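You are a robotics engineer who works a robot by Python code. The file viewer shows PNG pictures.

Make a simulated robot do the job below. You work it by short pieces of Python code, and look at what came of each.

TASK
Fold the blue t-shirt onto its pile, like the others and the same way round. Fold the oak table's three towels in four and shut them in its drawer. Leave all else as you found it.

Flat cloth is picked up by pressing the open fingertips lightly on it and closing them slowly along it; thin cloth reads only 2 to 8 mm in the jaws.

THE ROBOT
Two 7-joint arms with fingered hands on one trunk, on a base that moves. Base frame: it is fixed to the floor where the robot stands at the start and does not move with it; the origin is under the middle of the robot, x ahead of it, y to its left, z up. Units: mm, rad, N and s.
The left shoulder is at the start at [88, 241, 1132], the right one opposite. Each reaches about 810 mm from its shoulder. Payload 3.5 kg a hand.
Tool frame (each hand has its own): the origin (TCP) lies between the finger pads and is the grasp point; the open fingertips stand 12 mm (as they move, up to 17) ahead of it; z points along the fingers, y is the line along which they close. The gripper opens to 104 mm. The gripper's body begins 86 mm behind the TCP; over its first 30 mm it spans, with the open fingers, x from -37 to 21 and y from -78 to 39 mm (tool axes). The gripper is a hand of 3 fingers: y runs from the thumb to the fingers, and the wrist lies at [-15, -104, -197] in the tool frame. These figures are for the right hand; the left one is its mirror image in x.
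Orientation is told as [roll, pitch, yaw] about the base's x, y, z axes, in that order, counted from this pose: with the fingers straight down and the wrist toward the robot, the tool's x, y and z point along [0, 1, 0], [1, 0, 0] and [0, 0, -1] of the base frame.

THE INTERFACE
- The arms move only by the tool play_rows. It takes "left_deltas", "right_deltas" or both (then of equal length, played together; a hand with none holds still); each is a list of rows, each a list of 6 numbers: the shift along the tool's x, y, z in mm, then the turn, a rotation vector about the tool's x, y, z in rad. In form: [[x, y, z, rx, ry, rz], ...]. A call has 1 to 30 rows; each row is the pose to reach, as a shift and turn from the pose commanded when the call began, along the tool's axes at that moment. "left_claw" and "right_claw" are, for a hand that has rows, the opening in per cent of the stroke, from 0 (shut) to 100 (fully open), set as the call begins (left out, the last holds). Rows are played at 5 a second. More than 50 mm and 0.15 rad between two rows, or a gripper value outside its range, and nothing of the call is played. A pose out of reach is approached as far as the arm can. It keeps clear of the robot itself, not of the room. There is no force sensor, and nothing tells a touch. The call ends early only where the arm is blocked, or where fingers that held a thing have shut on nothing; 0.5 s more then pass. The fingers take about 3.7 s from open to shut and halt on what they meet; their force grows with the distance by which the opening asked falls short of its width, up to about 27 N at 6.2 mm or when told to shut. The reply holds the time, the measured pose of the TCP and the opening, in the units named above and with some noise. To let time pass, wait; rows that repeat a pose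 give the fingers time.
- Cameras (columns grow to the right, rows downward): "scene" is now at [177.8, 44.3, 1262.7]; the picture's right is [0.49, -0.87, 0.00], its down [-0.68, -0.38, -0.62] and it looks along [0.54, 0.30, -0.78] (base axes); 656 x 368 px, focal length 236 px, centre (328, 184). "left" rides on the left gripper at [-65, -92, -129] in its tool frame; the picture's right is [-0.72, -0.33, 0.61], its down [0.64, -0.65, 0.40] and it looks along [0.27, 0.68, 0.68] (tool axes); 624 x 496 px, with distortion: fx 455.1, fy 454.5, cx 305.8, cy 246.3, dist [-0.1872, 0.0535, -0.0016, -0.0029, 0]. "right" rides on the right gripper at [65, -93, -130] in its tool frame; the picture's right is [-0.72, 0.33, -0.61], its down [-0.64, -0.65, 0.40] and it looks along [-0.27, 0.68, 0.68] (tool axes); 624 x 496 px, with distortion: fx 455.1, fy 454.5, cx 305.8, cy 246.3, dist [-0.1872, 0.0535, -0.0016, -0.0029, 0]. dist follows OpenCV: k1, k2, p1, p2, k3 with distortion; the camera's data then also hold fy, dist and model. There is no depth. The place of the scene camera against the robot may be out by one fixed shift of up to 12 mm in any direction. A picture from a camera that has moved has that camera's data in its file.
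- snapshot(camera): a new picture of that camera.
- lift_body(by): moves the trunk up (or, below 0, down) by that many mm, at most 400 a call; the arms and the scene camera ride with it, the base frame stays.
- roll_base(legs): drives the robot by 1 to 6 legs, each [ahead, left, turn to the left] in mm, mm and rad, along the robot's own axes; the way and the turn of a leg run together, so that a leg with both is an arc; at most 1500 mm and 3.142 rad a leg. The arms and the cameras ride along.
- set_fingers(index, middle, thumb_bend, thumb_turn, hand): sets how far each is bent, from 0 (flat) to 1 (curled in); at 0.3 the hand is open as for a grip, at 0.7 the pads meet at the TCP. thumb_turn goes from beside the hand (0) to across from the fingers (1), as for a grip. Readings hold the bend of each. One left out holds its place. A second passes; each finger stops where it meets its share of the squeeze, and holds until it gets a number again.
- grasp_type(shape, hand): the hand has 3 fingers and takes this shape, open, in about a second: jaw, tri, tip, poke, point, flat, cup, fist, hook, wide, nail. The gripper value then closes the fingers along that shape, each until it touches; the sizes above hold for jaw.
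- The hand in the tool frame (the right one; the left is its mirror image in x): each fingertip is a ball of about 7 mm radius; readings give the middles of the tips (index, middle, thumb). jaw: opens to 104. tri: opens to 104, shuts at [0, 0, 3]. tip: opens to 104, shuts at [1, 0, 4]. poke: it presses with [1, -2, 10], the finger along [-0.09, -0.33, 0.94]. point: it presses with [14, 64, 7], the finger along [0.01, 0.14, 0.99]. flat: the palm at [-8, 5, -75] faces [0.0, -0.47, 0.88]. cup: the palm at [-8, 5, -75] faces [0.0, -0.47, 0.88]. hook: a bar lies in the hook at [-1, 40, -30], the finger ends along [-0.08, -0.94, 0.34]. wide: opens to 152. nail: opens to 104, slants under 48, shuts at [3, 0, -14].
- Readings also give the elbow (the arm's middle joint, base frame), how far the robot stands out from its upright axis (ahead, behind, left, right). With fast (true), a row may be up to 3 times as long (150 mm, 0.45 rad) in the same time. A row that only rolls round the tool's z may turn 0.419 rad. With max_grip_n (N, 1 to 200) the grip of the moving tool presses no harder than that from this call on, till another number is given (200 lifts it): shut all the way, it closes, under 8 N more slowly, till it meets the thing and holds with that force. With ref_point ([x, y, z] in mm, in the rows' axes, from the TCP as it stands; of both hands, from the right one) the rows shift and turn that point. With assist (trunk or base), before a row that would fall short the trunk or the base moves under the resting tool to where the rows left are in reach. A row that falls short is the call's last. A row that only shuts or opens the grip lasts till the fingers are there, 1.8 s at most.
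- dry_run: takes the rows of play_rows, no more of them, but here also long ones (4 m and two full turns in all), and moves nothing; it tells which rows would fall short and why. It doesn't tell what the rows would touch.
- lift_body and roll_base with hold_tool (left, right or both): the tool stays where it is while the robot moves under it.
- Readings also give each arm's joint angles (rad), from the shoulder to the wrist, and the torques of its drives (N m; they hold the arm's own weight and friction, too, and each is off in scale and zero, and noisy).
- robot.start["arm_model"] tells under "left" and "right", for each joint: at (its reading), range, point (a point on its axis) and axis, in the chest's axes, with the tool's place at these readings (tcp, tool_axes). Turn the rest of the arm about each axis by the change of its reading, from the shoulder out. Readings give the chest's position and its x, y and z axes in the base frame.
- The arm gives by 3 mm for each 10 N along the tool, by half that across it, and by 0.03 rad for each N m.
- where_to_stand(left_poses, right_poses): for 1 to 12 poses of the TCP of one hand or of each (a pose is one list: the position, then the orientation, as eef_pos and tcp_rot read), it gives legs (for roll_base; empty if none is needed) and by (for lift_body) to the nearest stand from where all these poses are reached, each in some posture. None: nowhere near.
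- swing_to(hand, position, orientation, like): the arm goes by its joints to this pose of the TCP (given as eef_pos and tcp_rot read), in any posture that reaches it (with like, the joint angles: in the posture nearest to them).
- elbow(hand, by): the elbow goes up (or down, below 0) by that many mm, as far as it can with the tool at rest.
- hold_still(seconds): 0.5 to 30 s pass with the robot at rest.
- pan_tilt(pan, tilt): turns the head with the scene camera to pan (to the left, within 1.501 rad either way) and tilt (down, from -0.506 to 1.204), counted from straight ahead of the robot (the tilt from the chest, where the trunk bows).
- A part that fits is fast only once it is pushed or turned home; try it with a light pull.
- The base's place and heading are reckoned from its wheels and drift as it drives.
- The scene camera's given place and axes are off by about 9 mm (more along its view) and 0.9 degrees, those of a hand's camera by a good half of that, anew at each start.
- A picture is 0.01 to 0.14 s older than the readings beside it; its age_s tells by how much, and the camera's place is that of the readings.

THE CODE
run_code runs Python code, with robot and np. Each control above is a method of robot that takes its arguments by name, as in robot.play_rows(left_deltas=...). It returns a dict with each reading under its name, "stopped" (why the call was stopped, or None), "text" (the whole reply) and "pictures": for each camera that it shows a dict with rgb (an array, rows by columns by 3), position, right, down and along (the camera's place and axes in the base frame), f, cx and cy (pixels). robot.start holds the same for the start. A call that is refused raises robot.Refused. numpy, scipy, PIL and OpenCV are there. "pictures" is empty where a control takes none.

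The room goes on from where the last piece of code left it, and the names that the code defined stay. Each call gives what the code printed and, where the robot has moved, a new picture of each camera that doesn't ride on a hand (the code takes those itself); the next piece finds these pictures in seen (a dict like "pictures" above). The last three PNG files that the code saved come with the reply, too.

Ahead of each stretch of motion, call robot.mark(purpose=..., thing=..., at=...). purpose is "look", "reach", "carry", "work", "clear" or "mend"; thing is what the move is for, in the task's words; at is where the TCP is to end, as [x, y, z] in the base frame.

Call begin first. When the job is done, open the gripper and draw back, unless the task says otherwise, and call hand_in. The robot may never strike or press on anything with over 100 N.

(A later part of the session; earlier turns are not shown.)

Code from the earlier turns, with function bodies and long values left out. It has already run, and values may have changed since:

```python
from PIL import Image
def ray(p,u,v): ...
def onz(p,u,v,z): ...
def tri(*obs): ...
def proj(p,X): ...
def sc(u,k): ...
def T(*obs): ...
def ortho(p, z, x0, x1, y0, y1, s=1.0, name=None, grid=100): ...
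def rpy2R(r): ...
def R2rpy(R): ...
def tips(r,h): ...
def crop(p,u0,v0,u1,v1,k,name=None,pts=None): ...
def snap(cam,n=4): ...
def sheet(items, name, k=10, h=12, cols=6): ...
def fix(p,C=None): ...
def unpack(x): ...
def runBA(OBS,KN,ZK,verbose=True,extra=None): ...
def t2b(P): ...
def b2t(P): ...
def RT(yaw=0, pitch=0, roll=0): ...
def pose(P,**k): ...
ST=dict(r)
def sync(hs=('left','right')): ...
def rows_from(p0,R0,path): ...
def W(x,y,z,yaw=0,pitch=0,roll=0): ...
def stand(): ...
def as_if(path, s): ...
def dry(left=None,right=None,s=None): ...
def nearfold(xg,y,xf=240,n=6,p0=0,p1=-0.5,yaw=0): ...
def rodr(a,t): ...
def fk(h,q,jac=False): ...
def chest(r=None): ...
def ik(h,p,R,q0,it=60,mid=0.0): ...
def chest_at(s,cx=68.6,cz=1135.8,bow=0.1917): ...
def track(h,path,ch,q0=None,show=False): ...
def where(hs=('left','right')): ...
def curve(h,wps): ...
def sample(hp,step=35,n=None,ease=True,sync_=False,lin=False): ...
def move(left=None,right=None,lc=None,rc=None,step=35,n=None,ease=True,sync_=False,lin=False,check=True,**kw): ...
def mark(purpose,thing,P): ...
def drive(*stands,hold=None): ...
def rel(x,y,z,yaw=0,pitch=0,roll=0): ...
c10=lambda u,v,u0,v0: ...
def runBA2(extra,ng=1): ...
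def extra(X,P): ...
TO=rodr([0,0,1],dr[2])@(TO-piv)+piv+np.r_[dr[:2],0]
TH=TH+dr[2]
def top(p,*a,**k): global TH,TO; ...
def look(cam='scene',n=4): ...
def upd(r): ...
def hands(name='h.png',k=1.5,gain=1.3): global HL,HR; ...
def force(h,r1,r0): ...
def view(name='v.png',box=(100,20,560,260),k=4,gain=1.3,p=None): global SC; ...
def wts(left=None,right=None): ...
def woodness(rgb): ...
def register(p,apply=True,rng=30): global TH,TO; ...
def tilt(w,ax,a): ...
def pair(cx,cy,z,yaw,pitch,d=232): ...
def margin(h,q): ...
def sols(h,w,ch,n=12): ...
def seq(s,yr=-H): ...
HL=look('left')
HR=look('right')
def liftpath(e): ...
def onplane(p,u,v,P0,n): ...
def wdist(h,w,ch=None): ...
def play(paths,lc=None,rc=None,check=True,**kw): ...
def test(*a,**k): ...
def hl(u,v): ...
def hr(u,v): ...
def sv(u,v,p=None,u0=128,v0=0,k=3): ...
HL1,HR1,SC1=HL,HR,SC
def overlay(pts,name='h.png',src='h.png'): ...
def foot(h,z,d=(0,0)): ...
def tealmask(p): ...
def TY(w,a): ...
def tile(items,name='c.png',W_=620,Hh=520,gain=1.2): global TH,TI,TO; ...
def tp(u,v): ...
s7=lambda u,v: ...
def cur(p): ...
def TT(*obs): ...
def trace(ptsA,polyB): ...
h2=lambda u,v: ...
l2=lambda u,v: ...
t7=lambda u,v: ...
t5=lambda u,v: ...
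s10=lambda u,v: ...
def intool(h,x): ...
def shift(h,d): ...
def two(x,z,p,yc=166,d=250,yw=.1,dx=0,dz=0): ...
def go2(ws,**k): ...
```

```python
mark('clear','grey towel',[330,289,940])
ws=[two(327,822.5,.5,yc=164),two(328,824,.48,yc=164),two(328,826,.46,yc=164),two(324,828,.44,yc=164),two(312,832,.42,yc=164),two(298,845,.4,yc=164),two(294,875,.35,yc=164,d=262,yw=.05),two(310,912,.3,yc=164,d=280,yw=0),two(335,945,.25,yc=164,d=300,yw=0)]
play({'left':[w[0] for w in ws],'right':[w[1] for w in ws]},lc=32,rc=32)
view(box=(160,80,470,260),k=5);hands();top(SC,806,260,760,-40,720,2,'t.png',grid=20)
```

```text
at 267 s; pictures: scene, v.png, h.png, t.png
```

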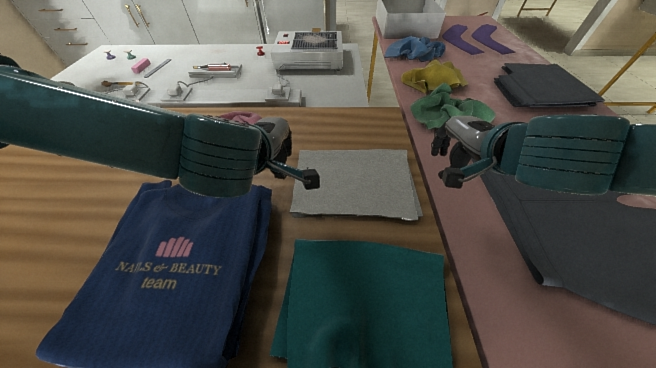

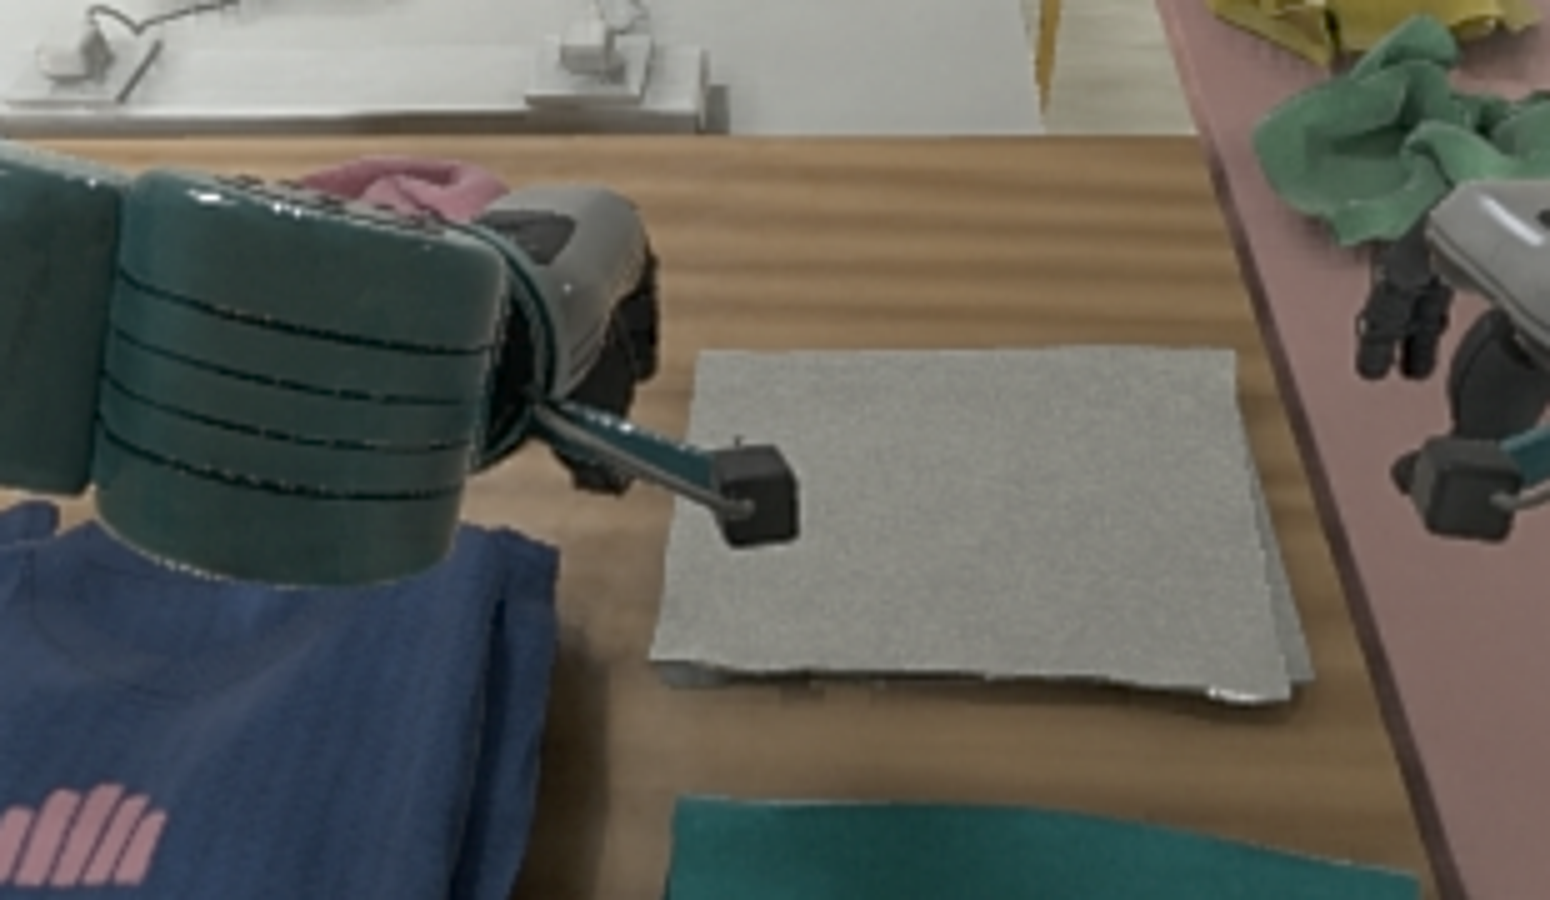

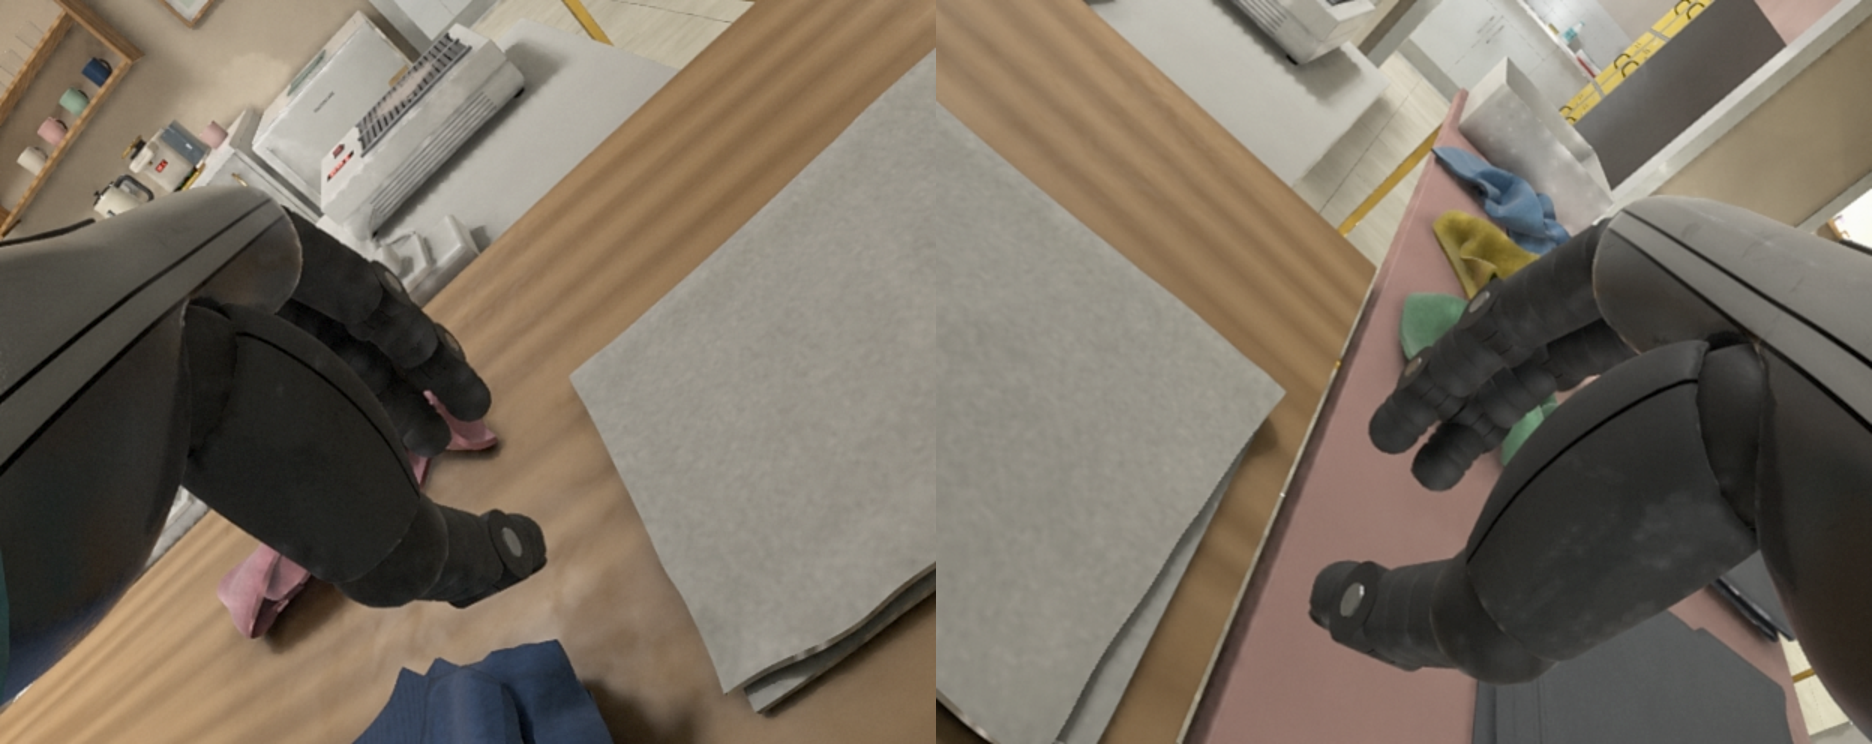

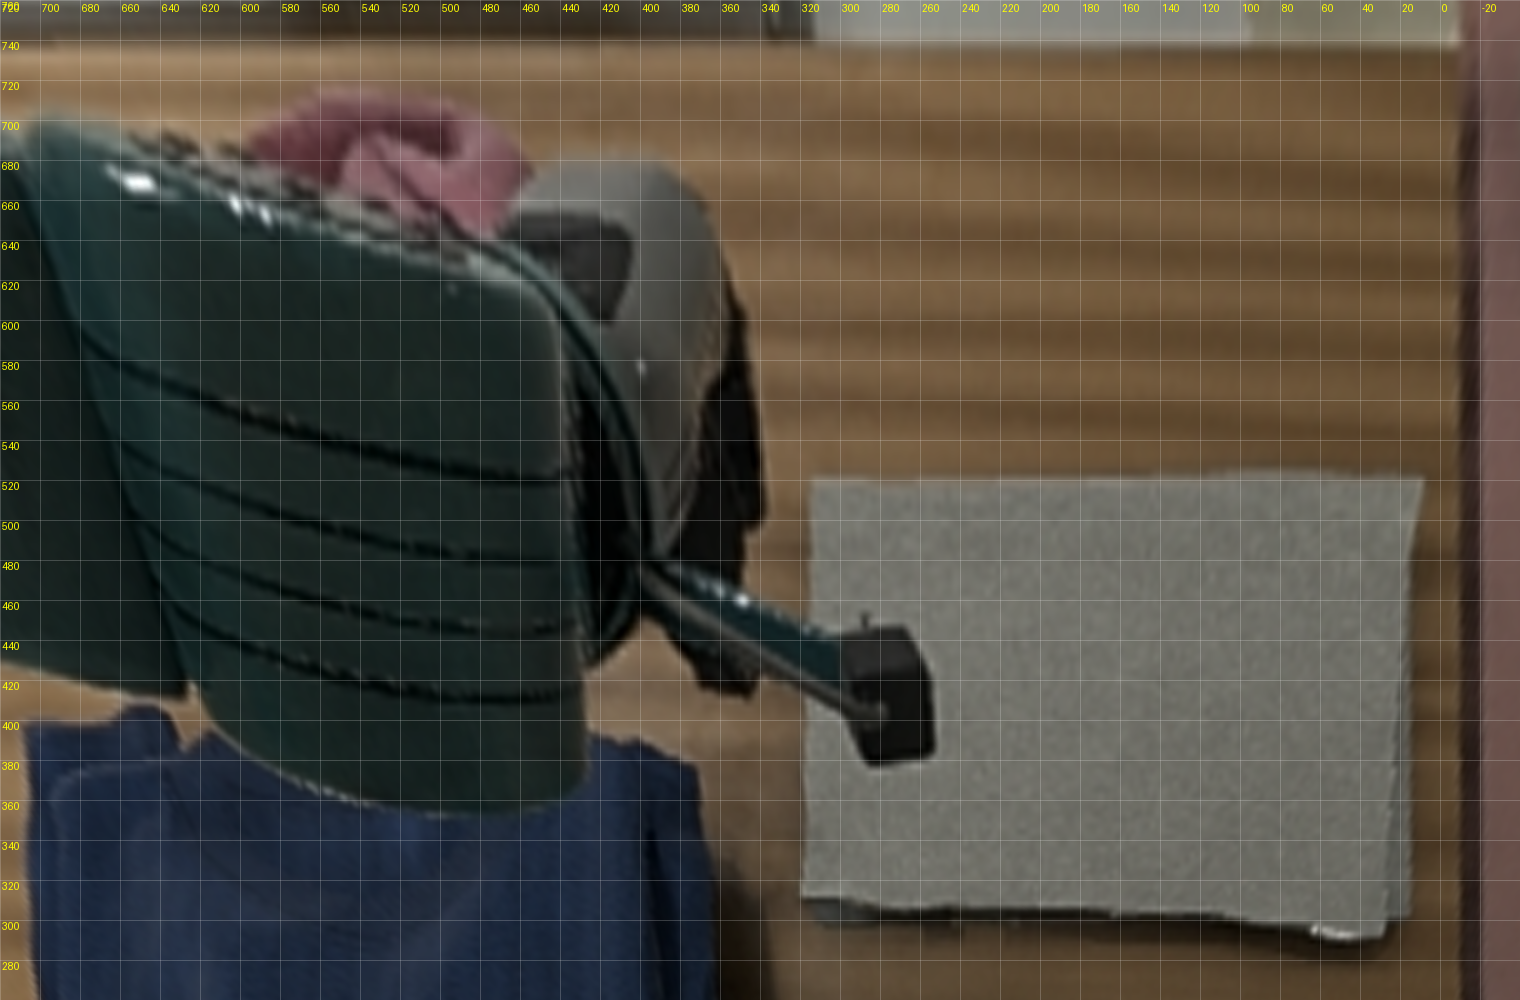

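```python
mark('reach','pink towel',[400,680,950])
drive((-178,515,0))
move(left=[W(400,690,950,-.1,.4)],right=[W(395,330,945,.1,.4)],step=35)
view(box=(230,60,430,190),k=8);register(SC);sync();hands();where()
```

```text
stand [-175.437  519.523    0.   ]
reg [ 2.7987  1.607  -0.0091] {'far': (21, -3.5), 'right': (4, 0.1)}
left tcp [396.5 688.2 951.3] err [0. 0. 0.] rot err [0. 0. 0.] gap 35.1 tipz [956.9 957.3 938.8] q [ 1.95  0.87 -1.93  2.17  0.45 -1.11  1.59]
right tcp [393.3 328.8 945.2] err [0. 0. 0.] rot err [0. 0. 0.] gap 33.9 tipz [950.9 950.1 932.9] q [ 1.8   0.95 -1.78  2.2   0.42 -1.13  1.49]
at 271 s; pictures: scene, v.png, h.png
```

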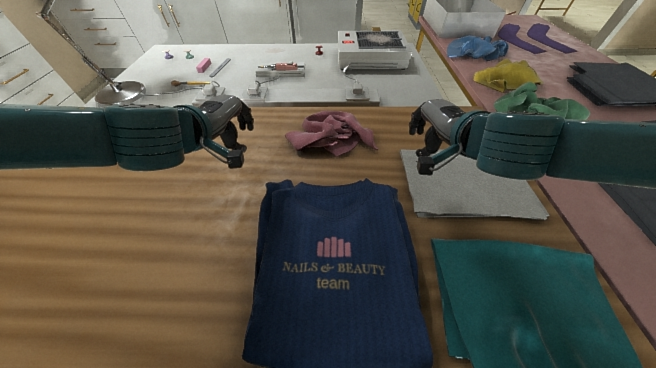

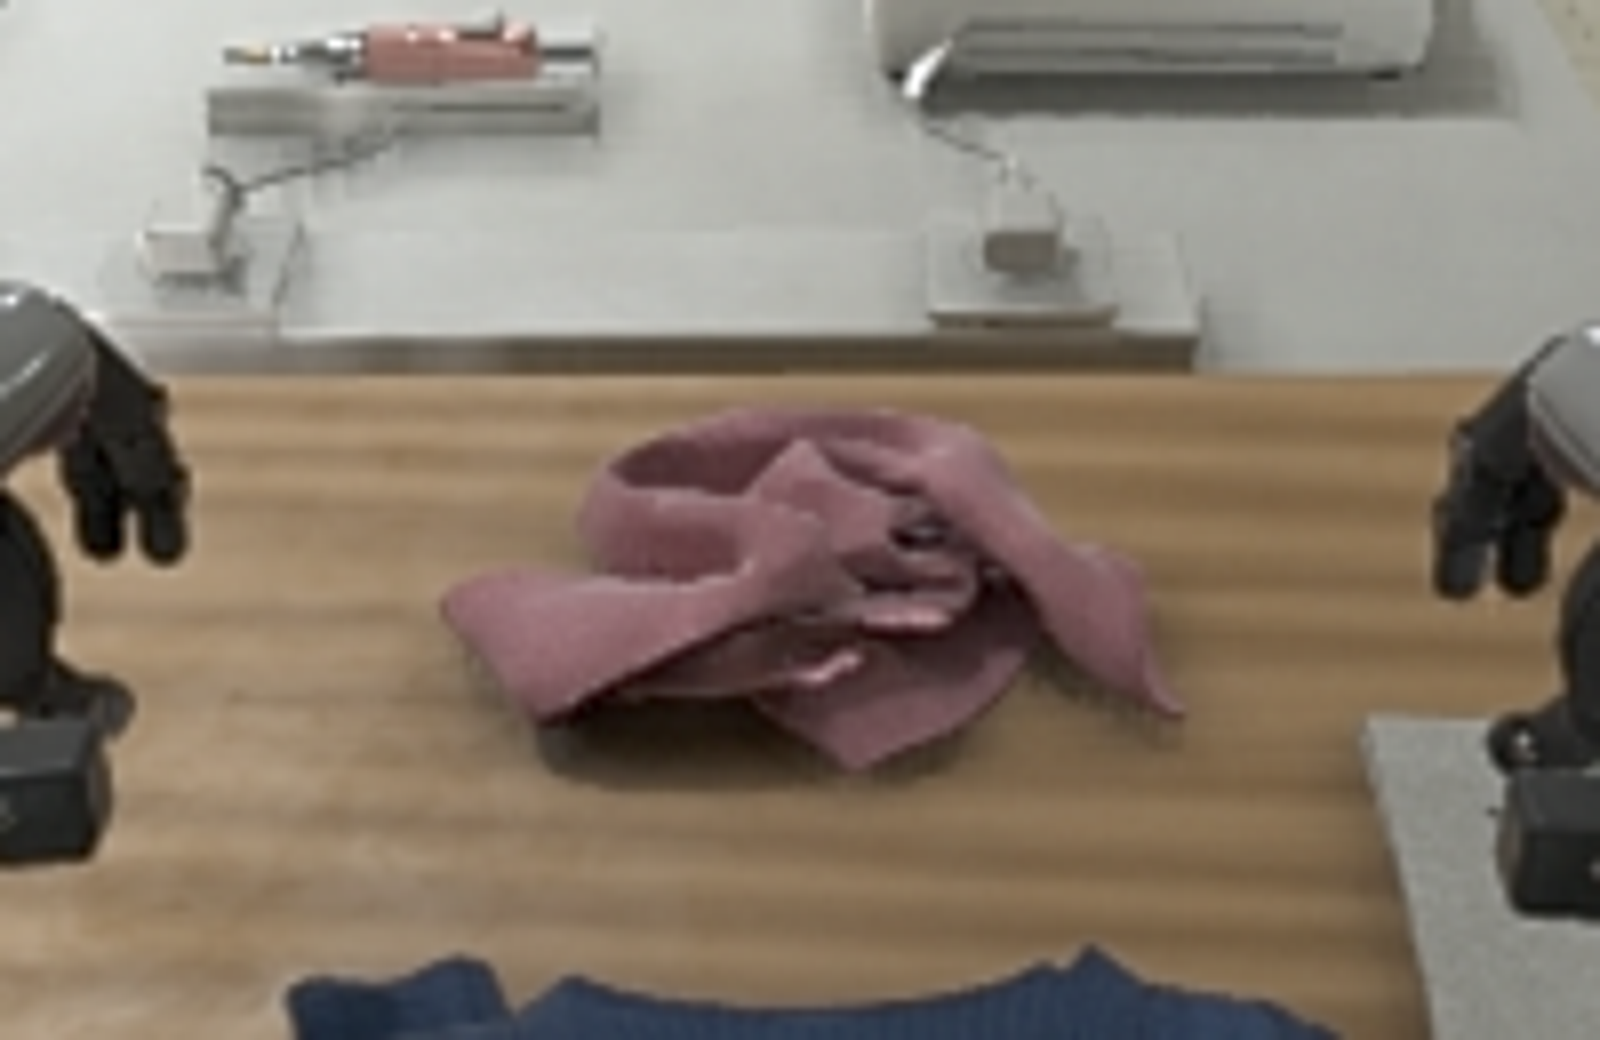

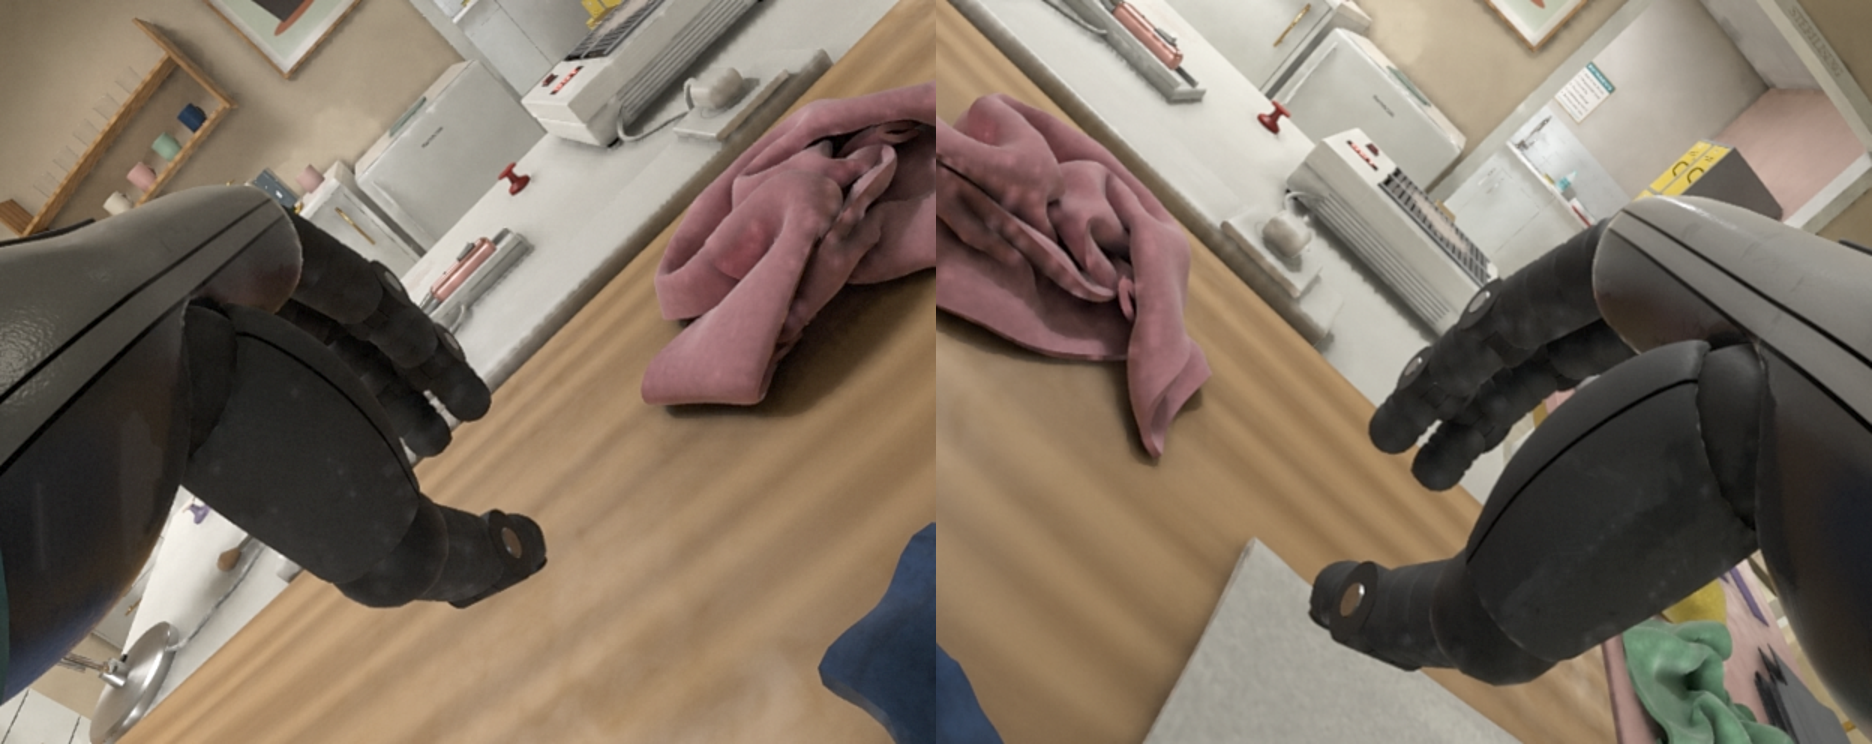

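```python
HL3,HR3,SC3=HL,HR,SC
def big(p,box,k,gain=1.5): return Image.fromarray((255*(p['rgb']/255.)**(1/gain)).astype(np.uint8)).crop(box).resize((int((box[2]-box[0])*k),int((box[3]-box[1])*k)),Image.LANCZOS)
HRm=look('right',4);HLm=look('left',4)
big(HRm,(0,50,210,320),5).save('c.png');big(HLm,(410,40,624,290),5).save('t.png')
tile([(HL1,(560,480,820),150)],'d.png',W_=1200,Hh=1000,gain=1.5)
```

```text
at 271 s; pictures: c.png, t.png, d.png
```

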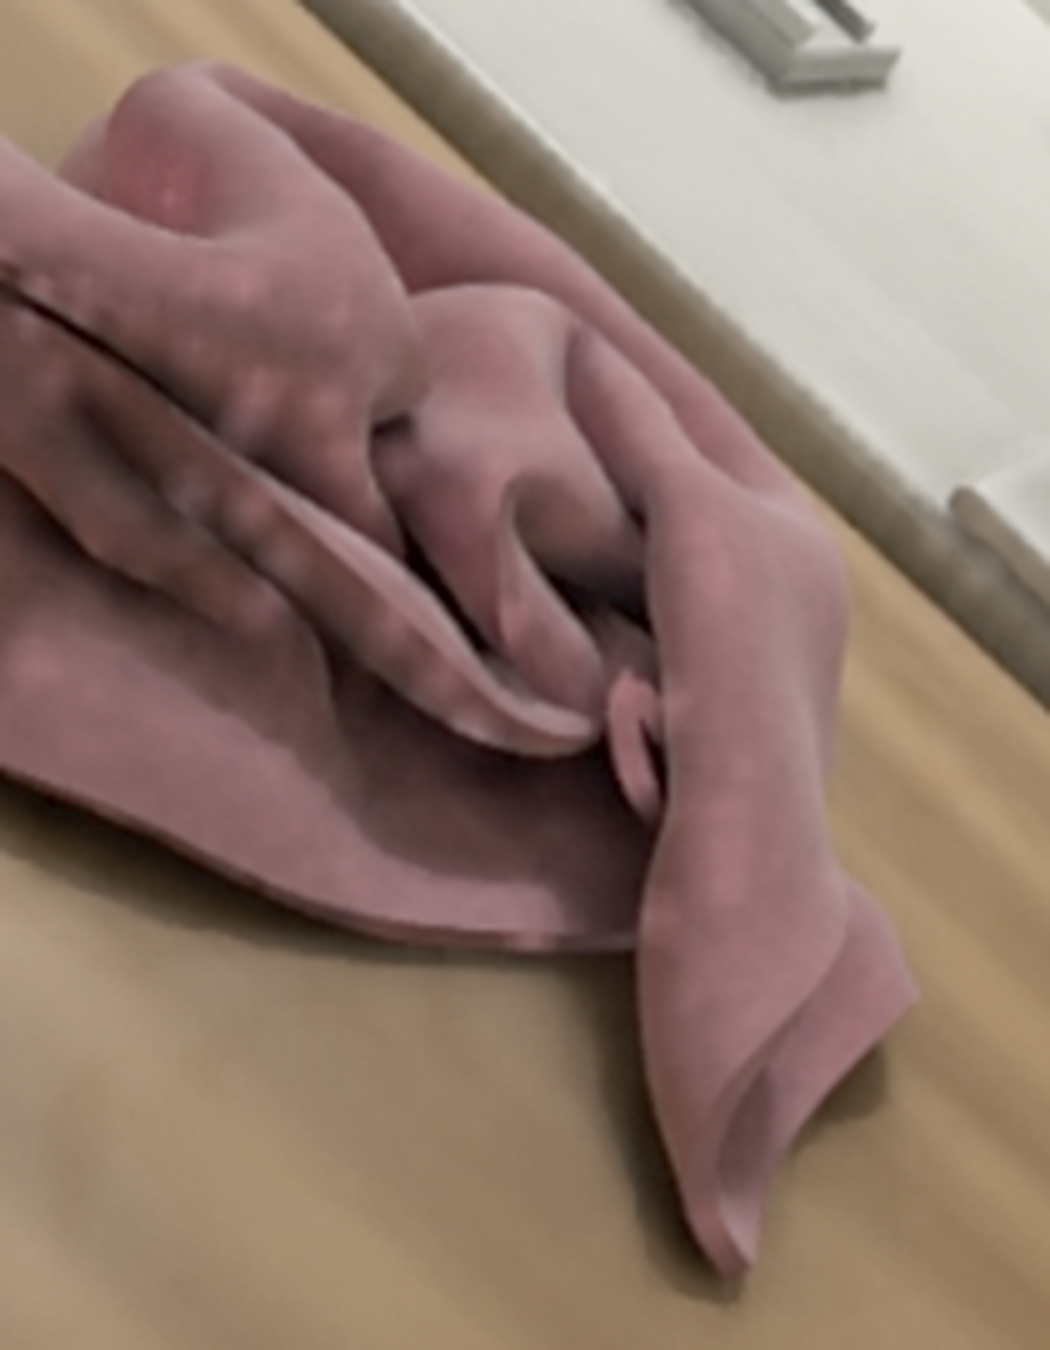

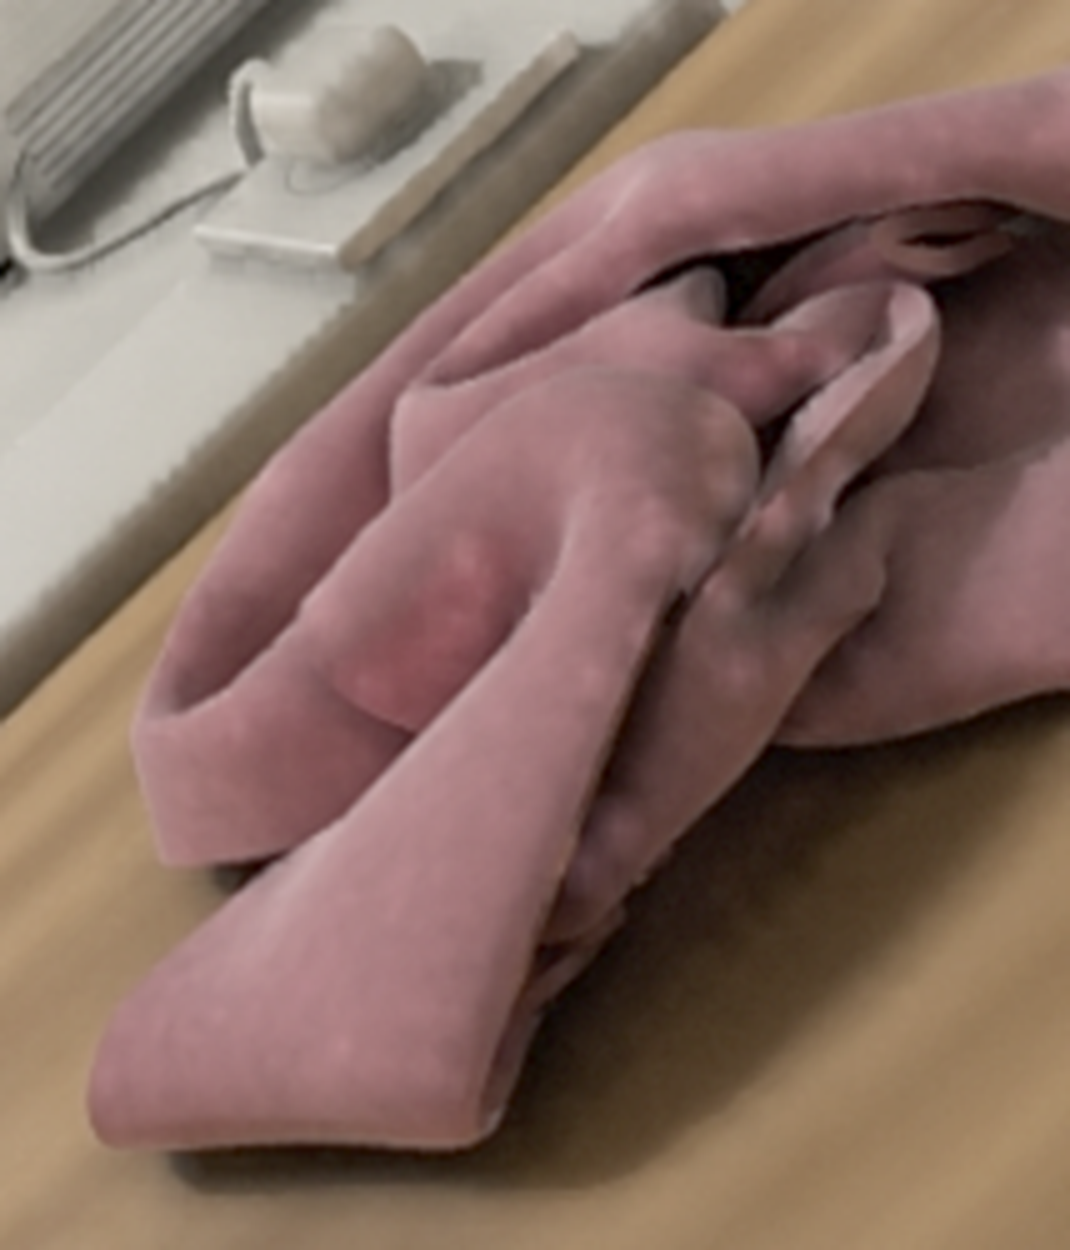

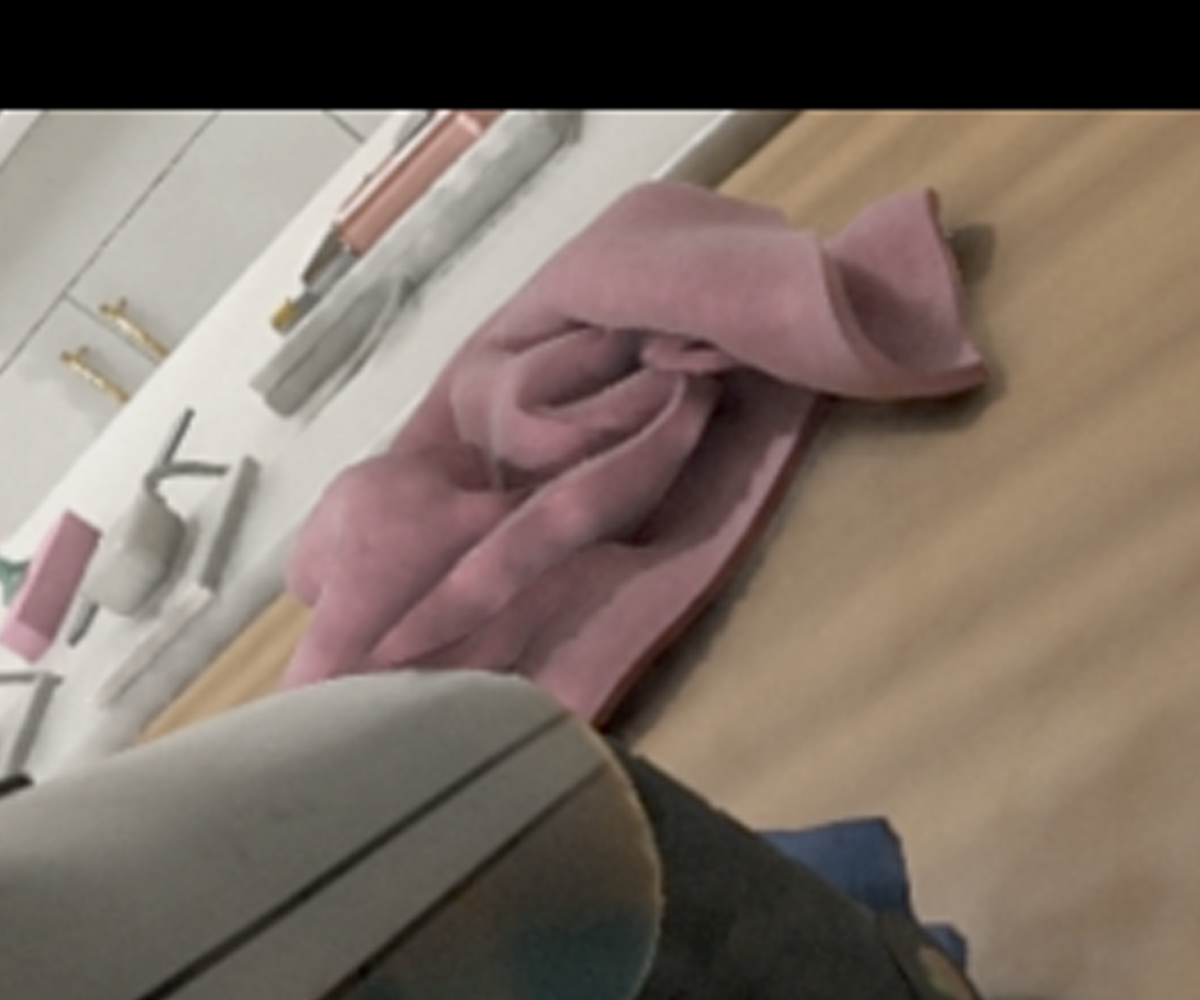

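```python
s8=lambda u,v: sv(u,v,SC3,230,60,8)
c5=lambda u,v:(HRm,sc(u,5),50+sc(v,5));HRm['fr']=(TH,TO.copy())
print('c2',TT(c5(918,995),tp(932,188)),TT(c5(918,995),s8(1142,570)),TT(c5(918,995),tp(932,188),s8(1142,570)))
print('tip',TT(c5(738,1275),tp(987,378)),TT(c5(738,1275),s8(1183,715)))
print('c2 edge',TT(c5(850,885),tp(828,240)))
for z in (804,808,812): print('c1',z,b2t(onz(cur(SC3),*s8(852,771)[1:],z)).round(),b2t(onz(cur(SC3),*s8(755,700)[1:],z)).round(),b2t(onz(cur(SC3),*s8(950,722)[1:],z)).round())
trace([c5(*q) for q in [(5,775),(200,865),(400,935),(620,943)]],[tp(*q) for q in [(595,725),(650,655),(720,580),(770,490),(820,405)]])
top(SC3,806,440,760,320,700,3,'t.png',grid=20,gain=1.4)
```

```text
c2 (array([599.2, 382.9, 811.4]), [0.1, 0.1]) (array([597. , 383.5, 811.5]), [1.1, 1.1]) (array([598.4, 383.1, 811.1]), [0.7, 0.9, 1.6])
tip (array([521.5, 374.2, 802.7]), [1.0, 1.0]) (array([532.1, 373.4, 795.2]), [0.3, 0.3])
c2 edge (array([588.5, 404.2, 823. ]), [1.7, 1.7])
c1 804 [493. 495. 804.] [530. 530. 804.] [518. 460. 804.]
c1 808 [489. 495. 808.] [525. 530. 808.] [514. 460. 808.]
c1 812 [485. 495. 812.] [521. 530. 812.] [510. 460. 812.]
(array([496., 489., 805.]), 4.0)
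(array([504., 465., 808.]), 0.0)
(array([524., 442., 806.]), 0.0)
(array([560., 423., 805.]), 2.2)
at 271 s; pictures: t.png
```

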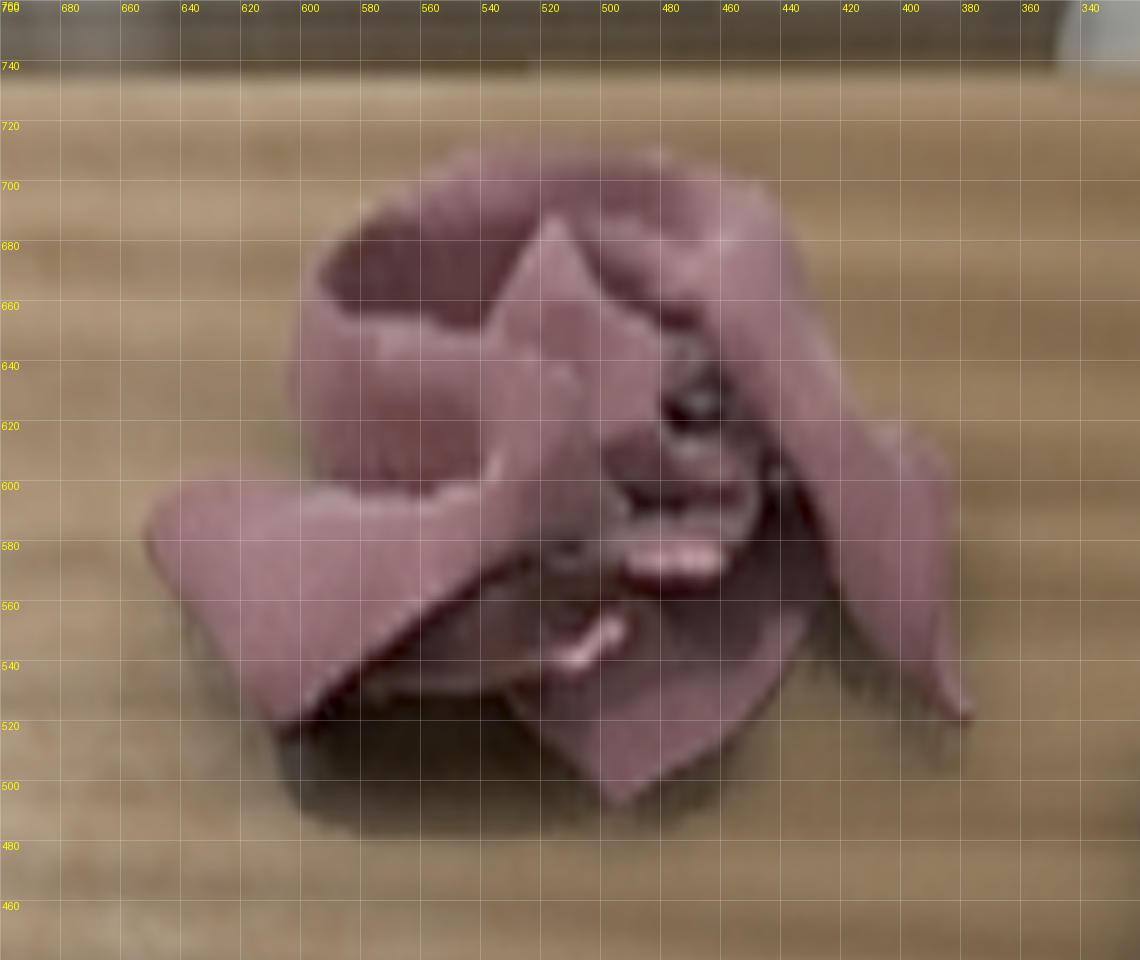

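```python
mark('reach','pink towel',[590,394,812])
drive((-133,518,0.04))
R=[W(540,375,910,.05,.15),W(590,393,848,0,-.04)]
print(test(right=R+[W(590,393,810,0,-.06)]))
move(right=R,rc=25,step=30)
hands();view(box=(230,70,450,200),k=7);where()
overlay(foot('right',804),'t.png');print(foot('right',804).round())
```

```text
stand [-137.248  516.018    0.042]
True
left tcp [435.1 710.7 951.4] err [-0.4  0.1  0.4] rot err [0. 0. 0.] gap 35.1 tipz [956.9 957.4 938.9] q [ 1.95  0.87 -1.93  2.17  0.45 -1.11  1.59]
right tcp [589.2 393.9 848.3] err [-0.8  0.9  0.3] rot err [ 0.     0.003 -0.005] gap 26.1 tipz [843.5 843.8 846.3] q [ 1.68  0.3  -1.73  0.93  1.16 -0.93  0.86]
[[609. 400. 804.]
 [609. 383. 804.]
 [567. 395. 804.]]
at 276 s; pictures: scene, h.png, v.png, t.png
```

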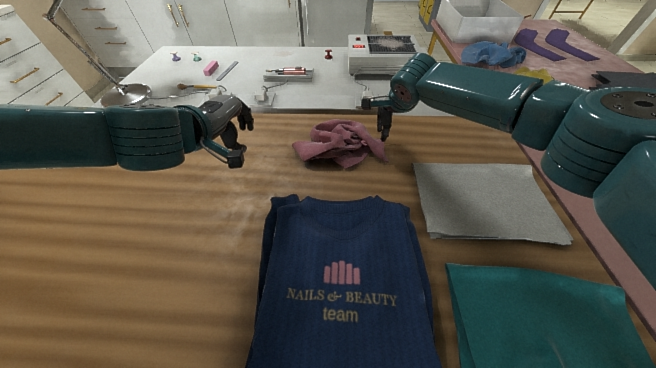

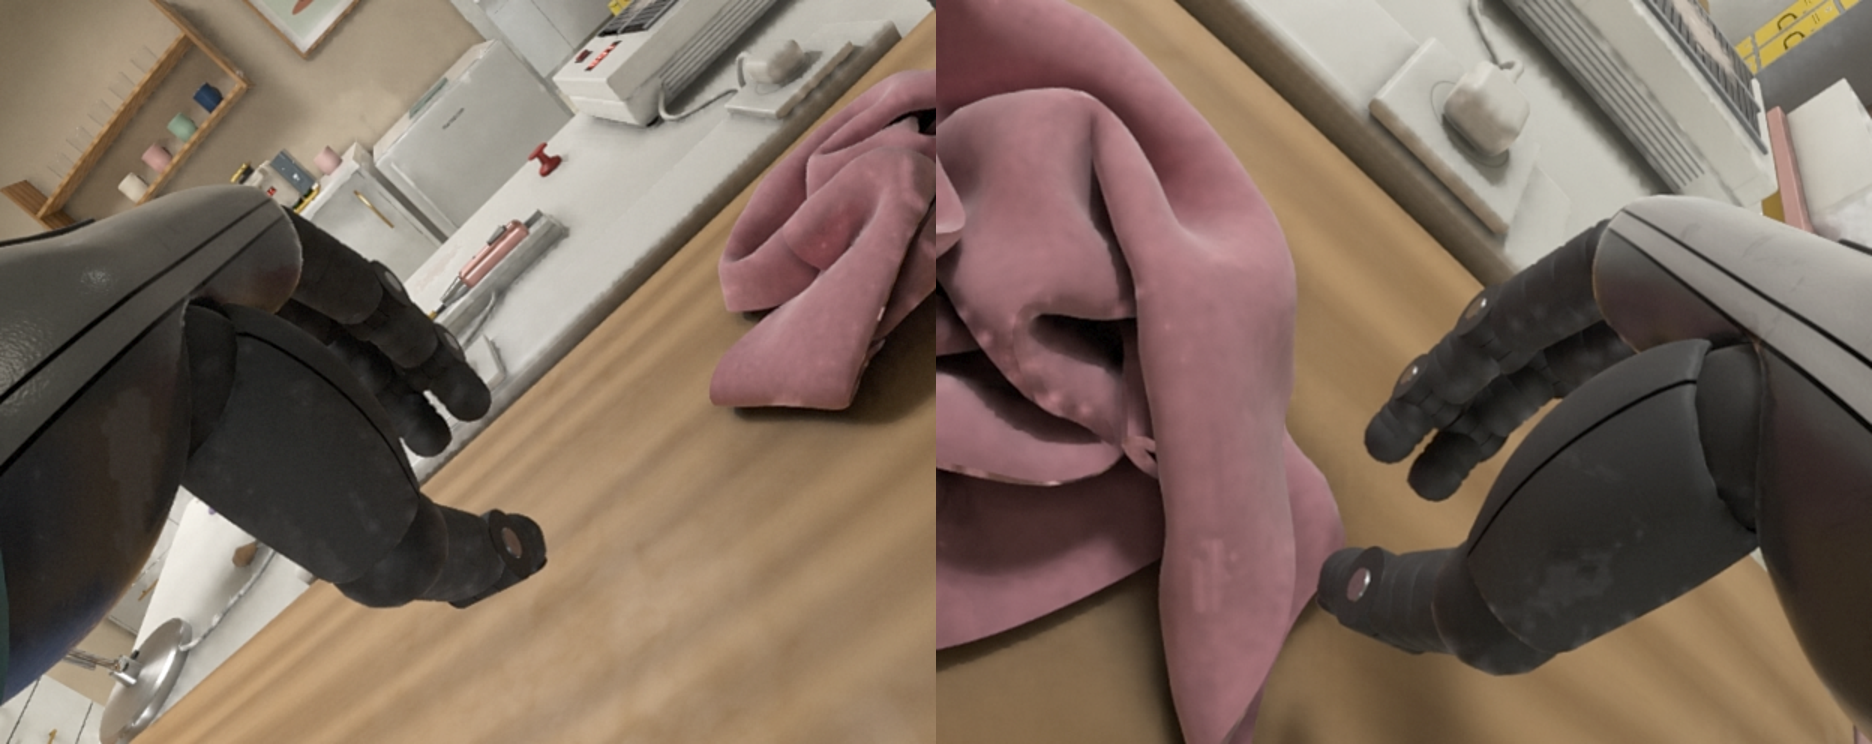

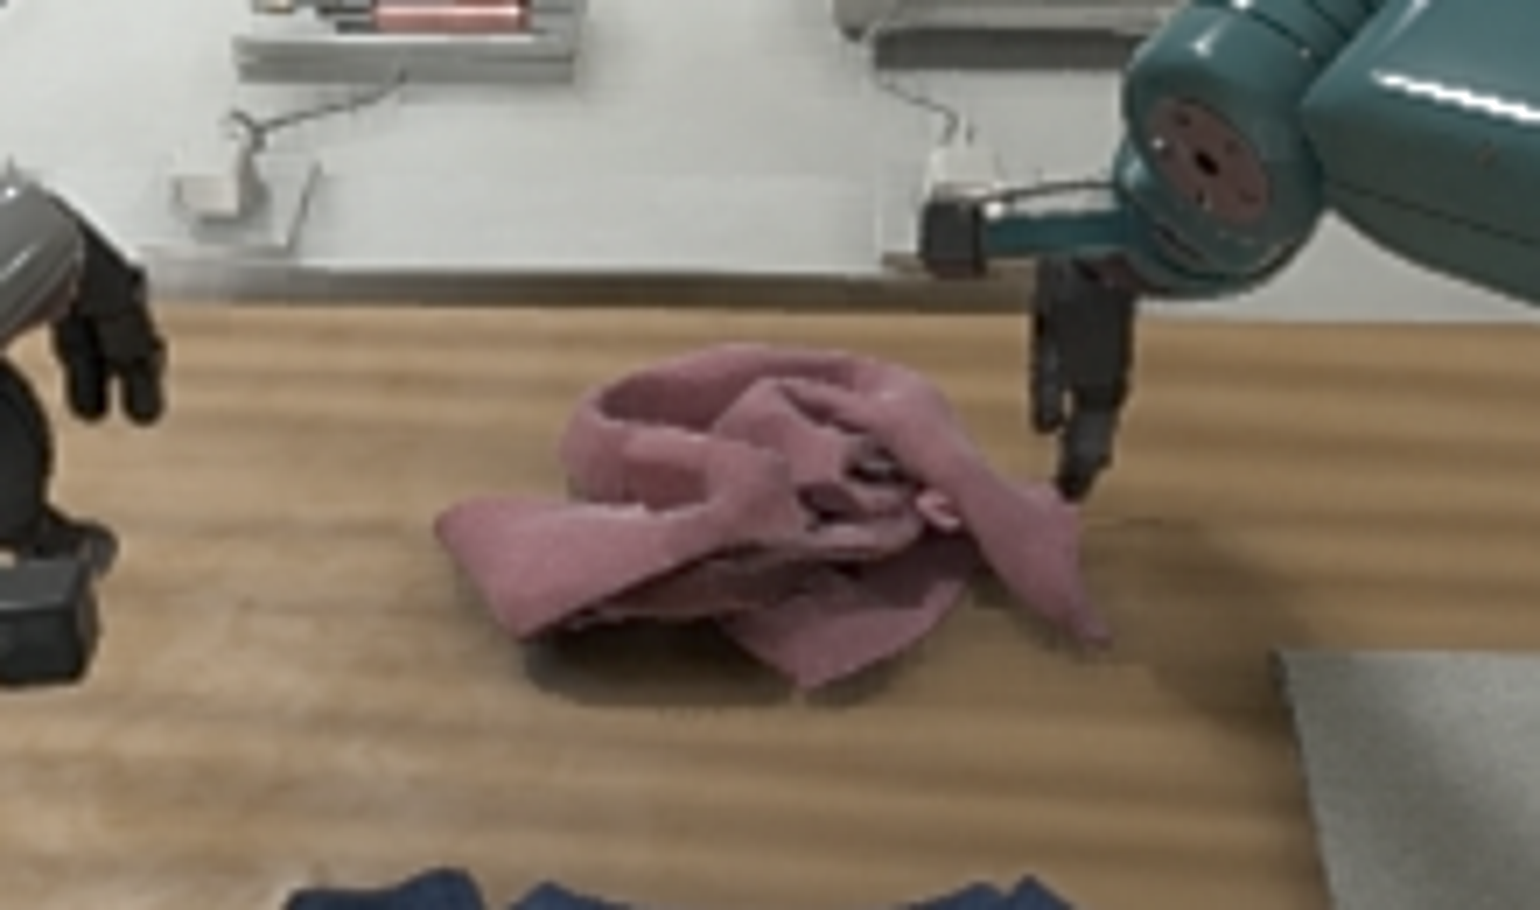

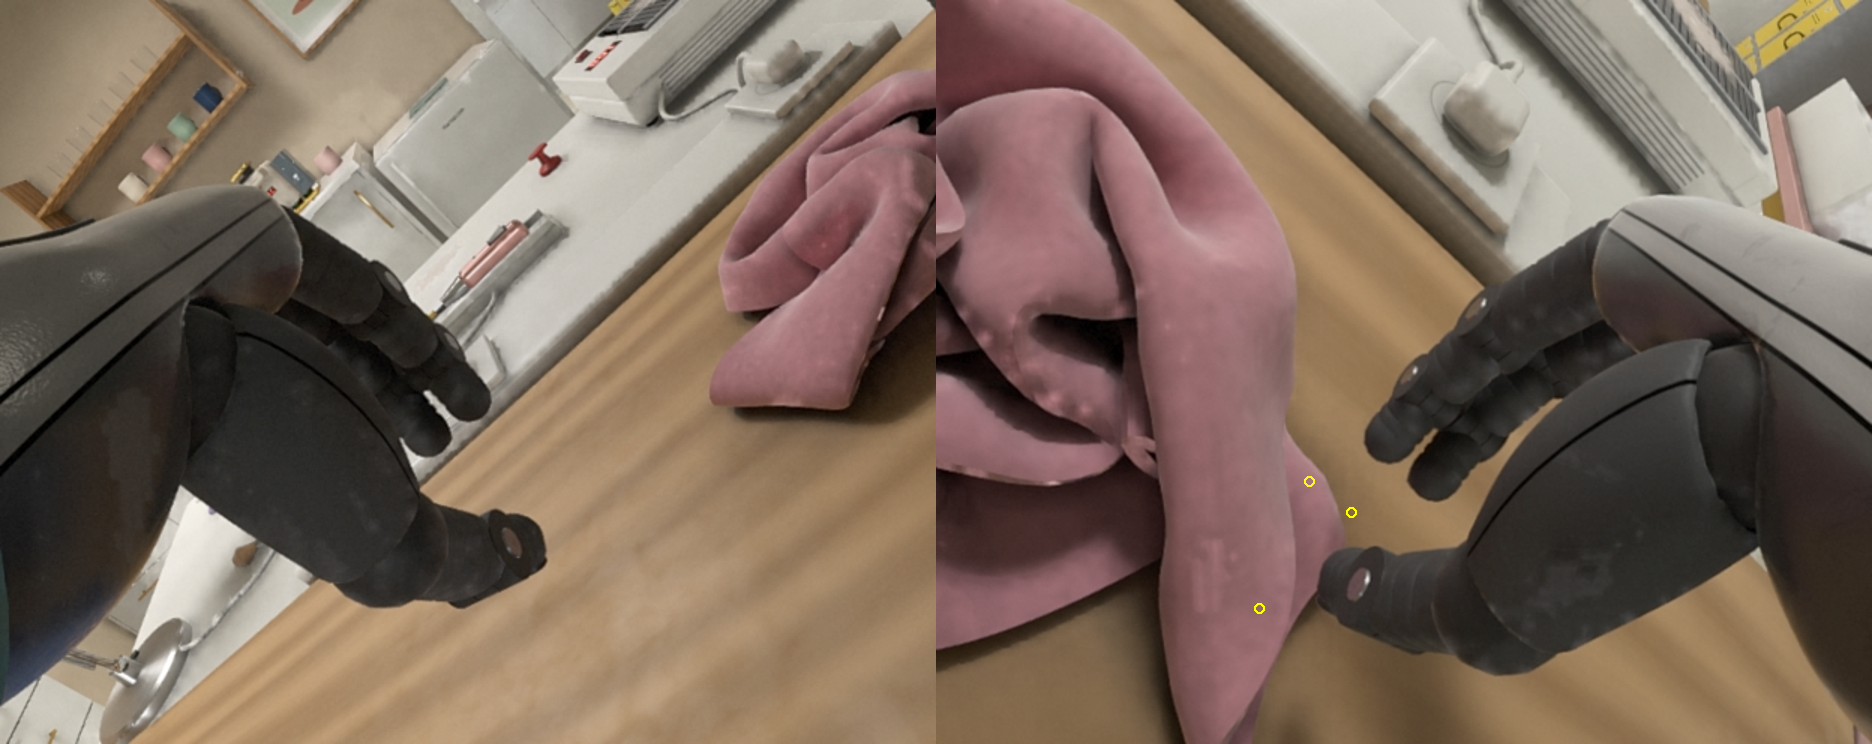

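```python
print('c2',TT(hr(1346,541),c5(918,995)))
print('E2');trace([hr(*q) for q in [(1338,505),(1320,472),(1290,436)]],[c5(*q) for q in [(918,995),(897,945),(870,898),(845,875)]])
print('upper');trace([hr(*q) for q in [(1292,500),(1296,560),(1290,620),(1270,680)]],[c5(*q) for q in [(835,860),(850,910),(830,970),(780,1035),(735,1100),(715,1180)]])
print('E1');trace([hr(*q) for q in [(1315,595),(1295,625)]],[c5(*q) for q in [(918,998),(860,1060),(800,1130),(770,1190),(755,1260)]])
for z in (806,811):print(z,[b2t(onz(cur(HR),*hr(u,v)[1:],z)).round() for u,v in [(1346,541),(1338,505),(1320,472),(1290,436),(1315,595)]])
```

```text
c2 (array([595.4, 383.4, 813.2]), [0.7, 0.7])
E2
(array([602., 392., 814.]), 0.0)
(array([607., 401., 814.]), 0.0)
(array([617., 410., 806.]), 5.8)
upper
(array([588., 408., 826.]), 0.8)
(array([571., 403., 834.]), 0.0)
(array([554., 402., 845.]), 0.0)
(array([545., 394., 830.]), 0.0)
E1
(array([579., 382., 806.]), 0.0)
(array([570., 382., 802.]), 0.0)
806 [array([599., 381., 806.]), array([607., 388., 806.]), array([612., 399., 806.]), array([616., 412., 806.]), array([579., 382., 806.])]
811 [array([596., 383., 811.]), array([604., 390., 811.]), array([609., 400., 811.]), array([612., 414., 811.]), array([577., 384., 811.])]
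at 276 s; pictures: none, as the robot has not moved
```

```python
B0=dict(ST)
move(right=[W(599,391.5,825,-.1,-.06),W(599,391.5,810.5,-.1,-.06)],n=4)
print(force('right',ST,B0).round(1));where();hands('t.png')
move(right=[W(587,392.7,810.5,-.1,-.03)],rc=0,n=7,ease=False)
print(np.round(ST['right_fingertips'],1))
move(right=[W(583,393,850,-.05,.05)],n=4)
hands();where()
```

```text
[ 2.8  1.1 -5.7]
left tcp [434.7 710.8 951.7] err [-0.9  0.2  0.7] rot err [0. 0. 0.] gap 35.1 tipz [957.2 957.7 939.2] q [ 1.95  0.87 -1.93  2.16  0.45 -1.11  1.59]
right tcp [598.5 391.5 812.9] err [-0.5 -0.   2.4] rot err [ 0.001  0.004 -0.003] gap 26.5 tipz [807.7 807.9 811.3] q [ 1.6   0.18 -1.71  0.7   1.15 -0.91  0.87]
[[  5.7   4.4   4.5]
 [-11.2   6.5   5.3]
 [ -1.8  -9.6   4.2]]
left tcp [435.  711.  951.4] err [-0.5  0.5  0.4] rot err [ 0.    -0.    -0.002] gap 35.1 tipz [957.  957.4 938.9] q [ 1.95  0.87 -1.93  2.17  0.45 -1.11  1.59]
right tcp [582.3 392.9 850.7] err [-0.7 -0.1  0.7] rot err [-0.002  0.    -0.001] gap 0.0 tipz [846.1 848.4 847.9] q [ 1.7   0.36 -1.79  1.12  0.98 -0.93  1.14]
at 281 s; pictures: scene, t.png, h.png
```

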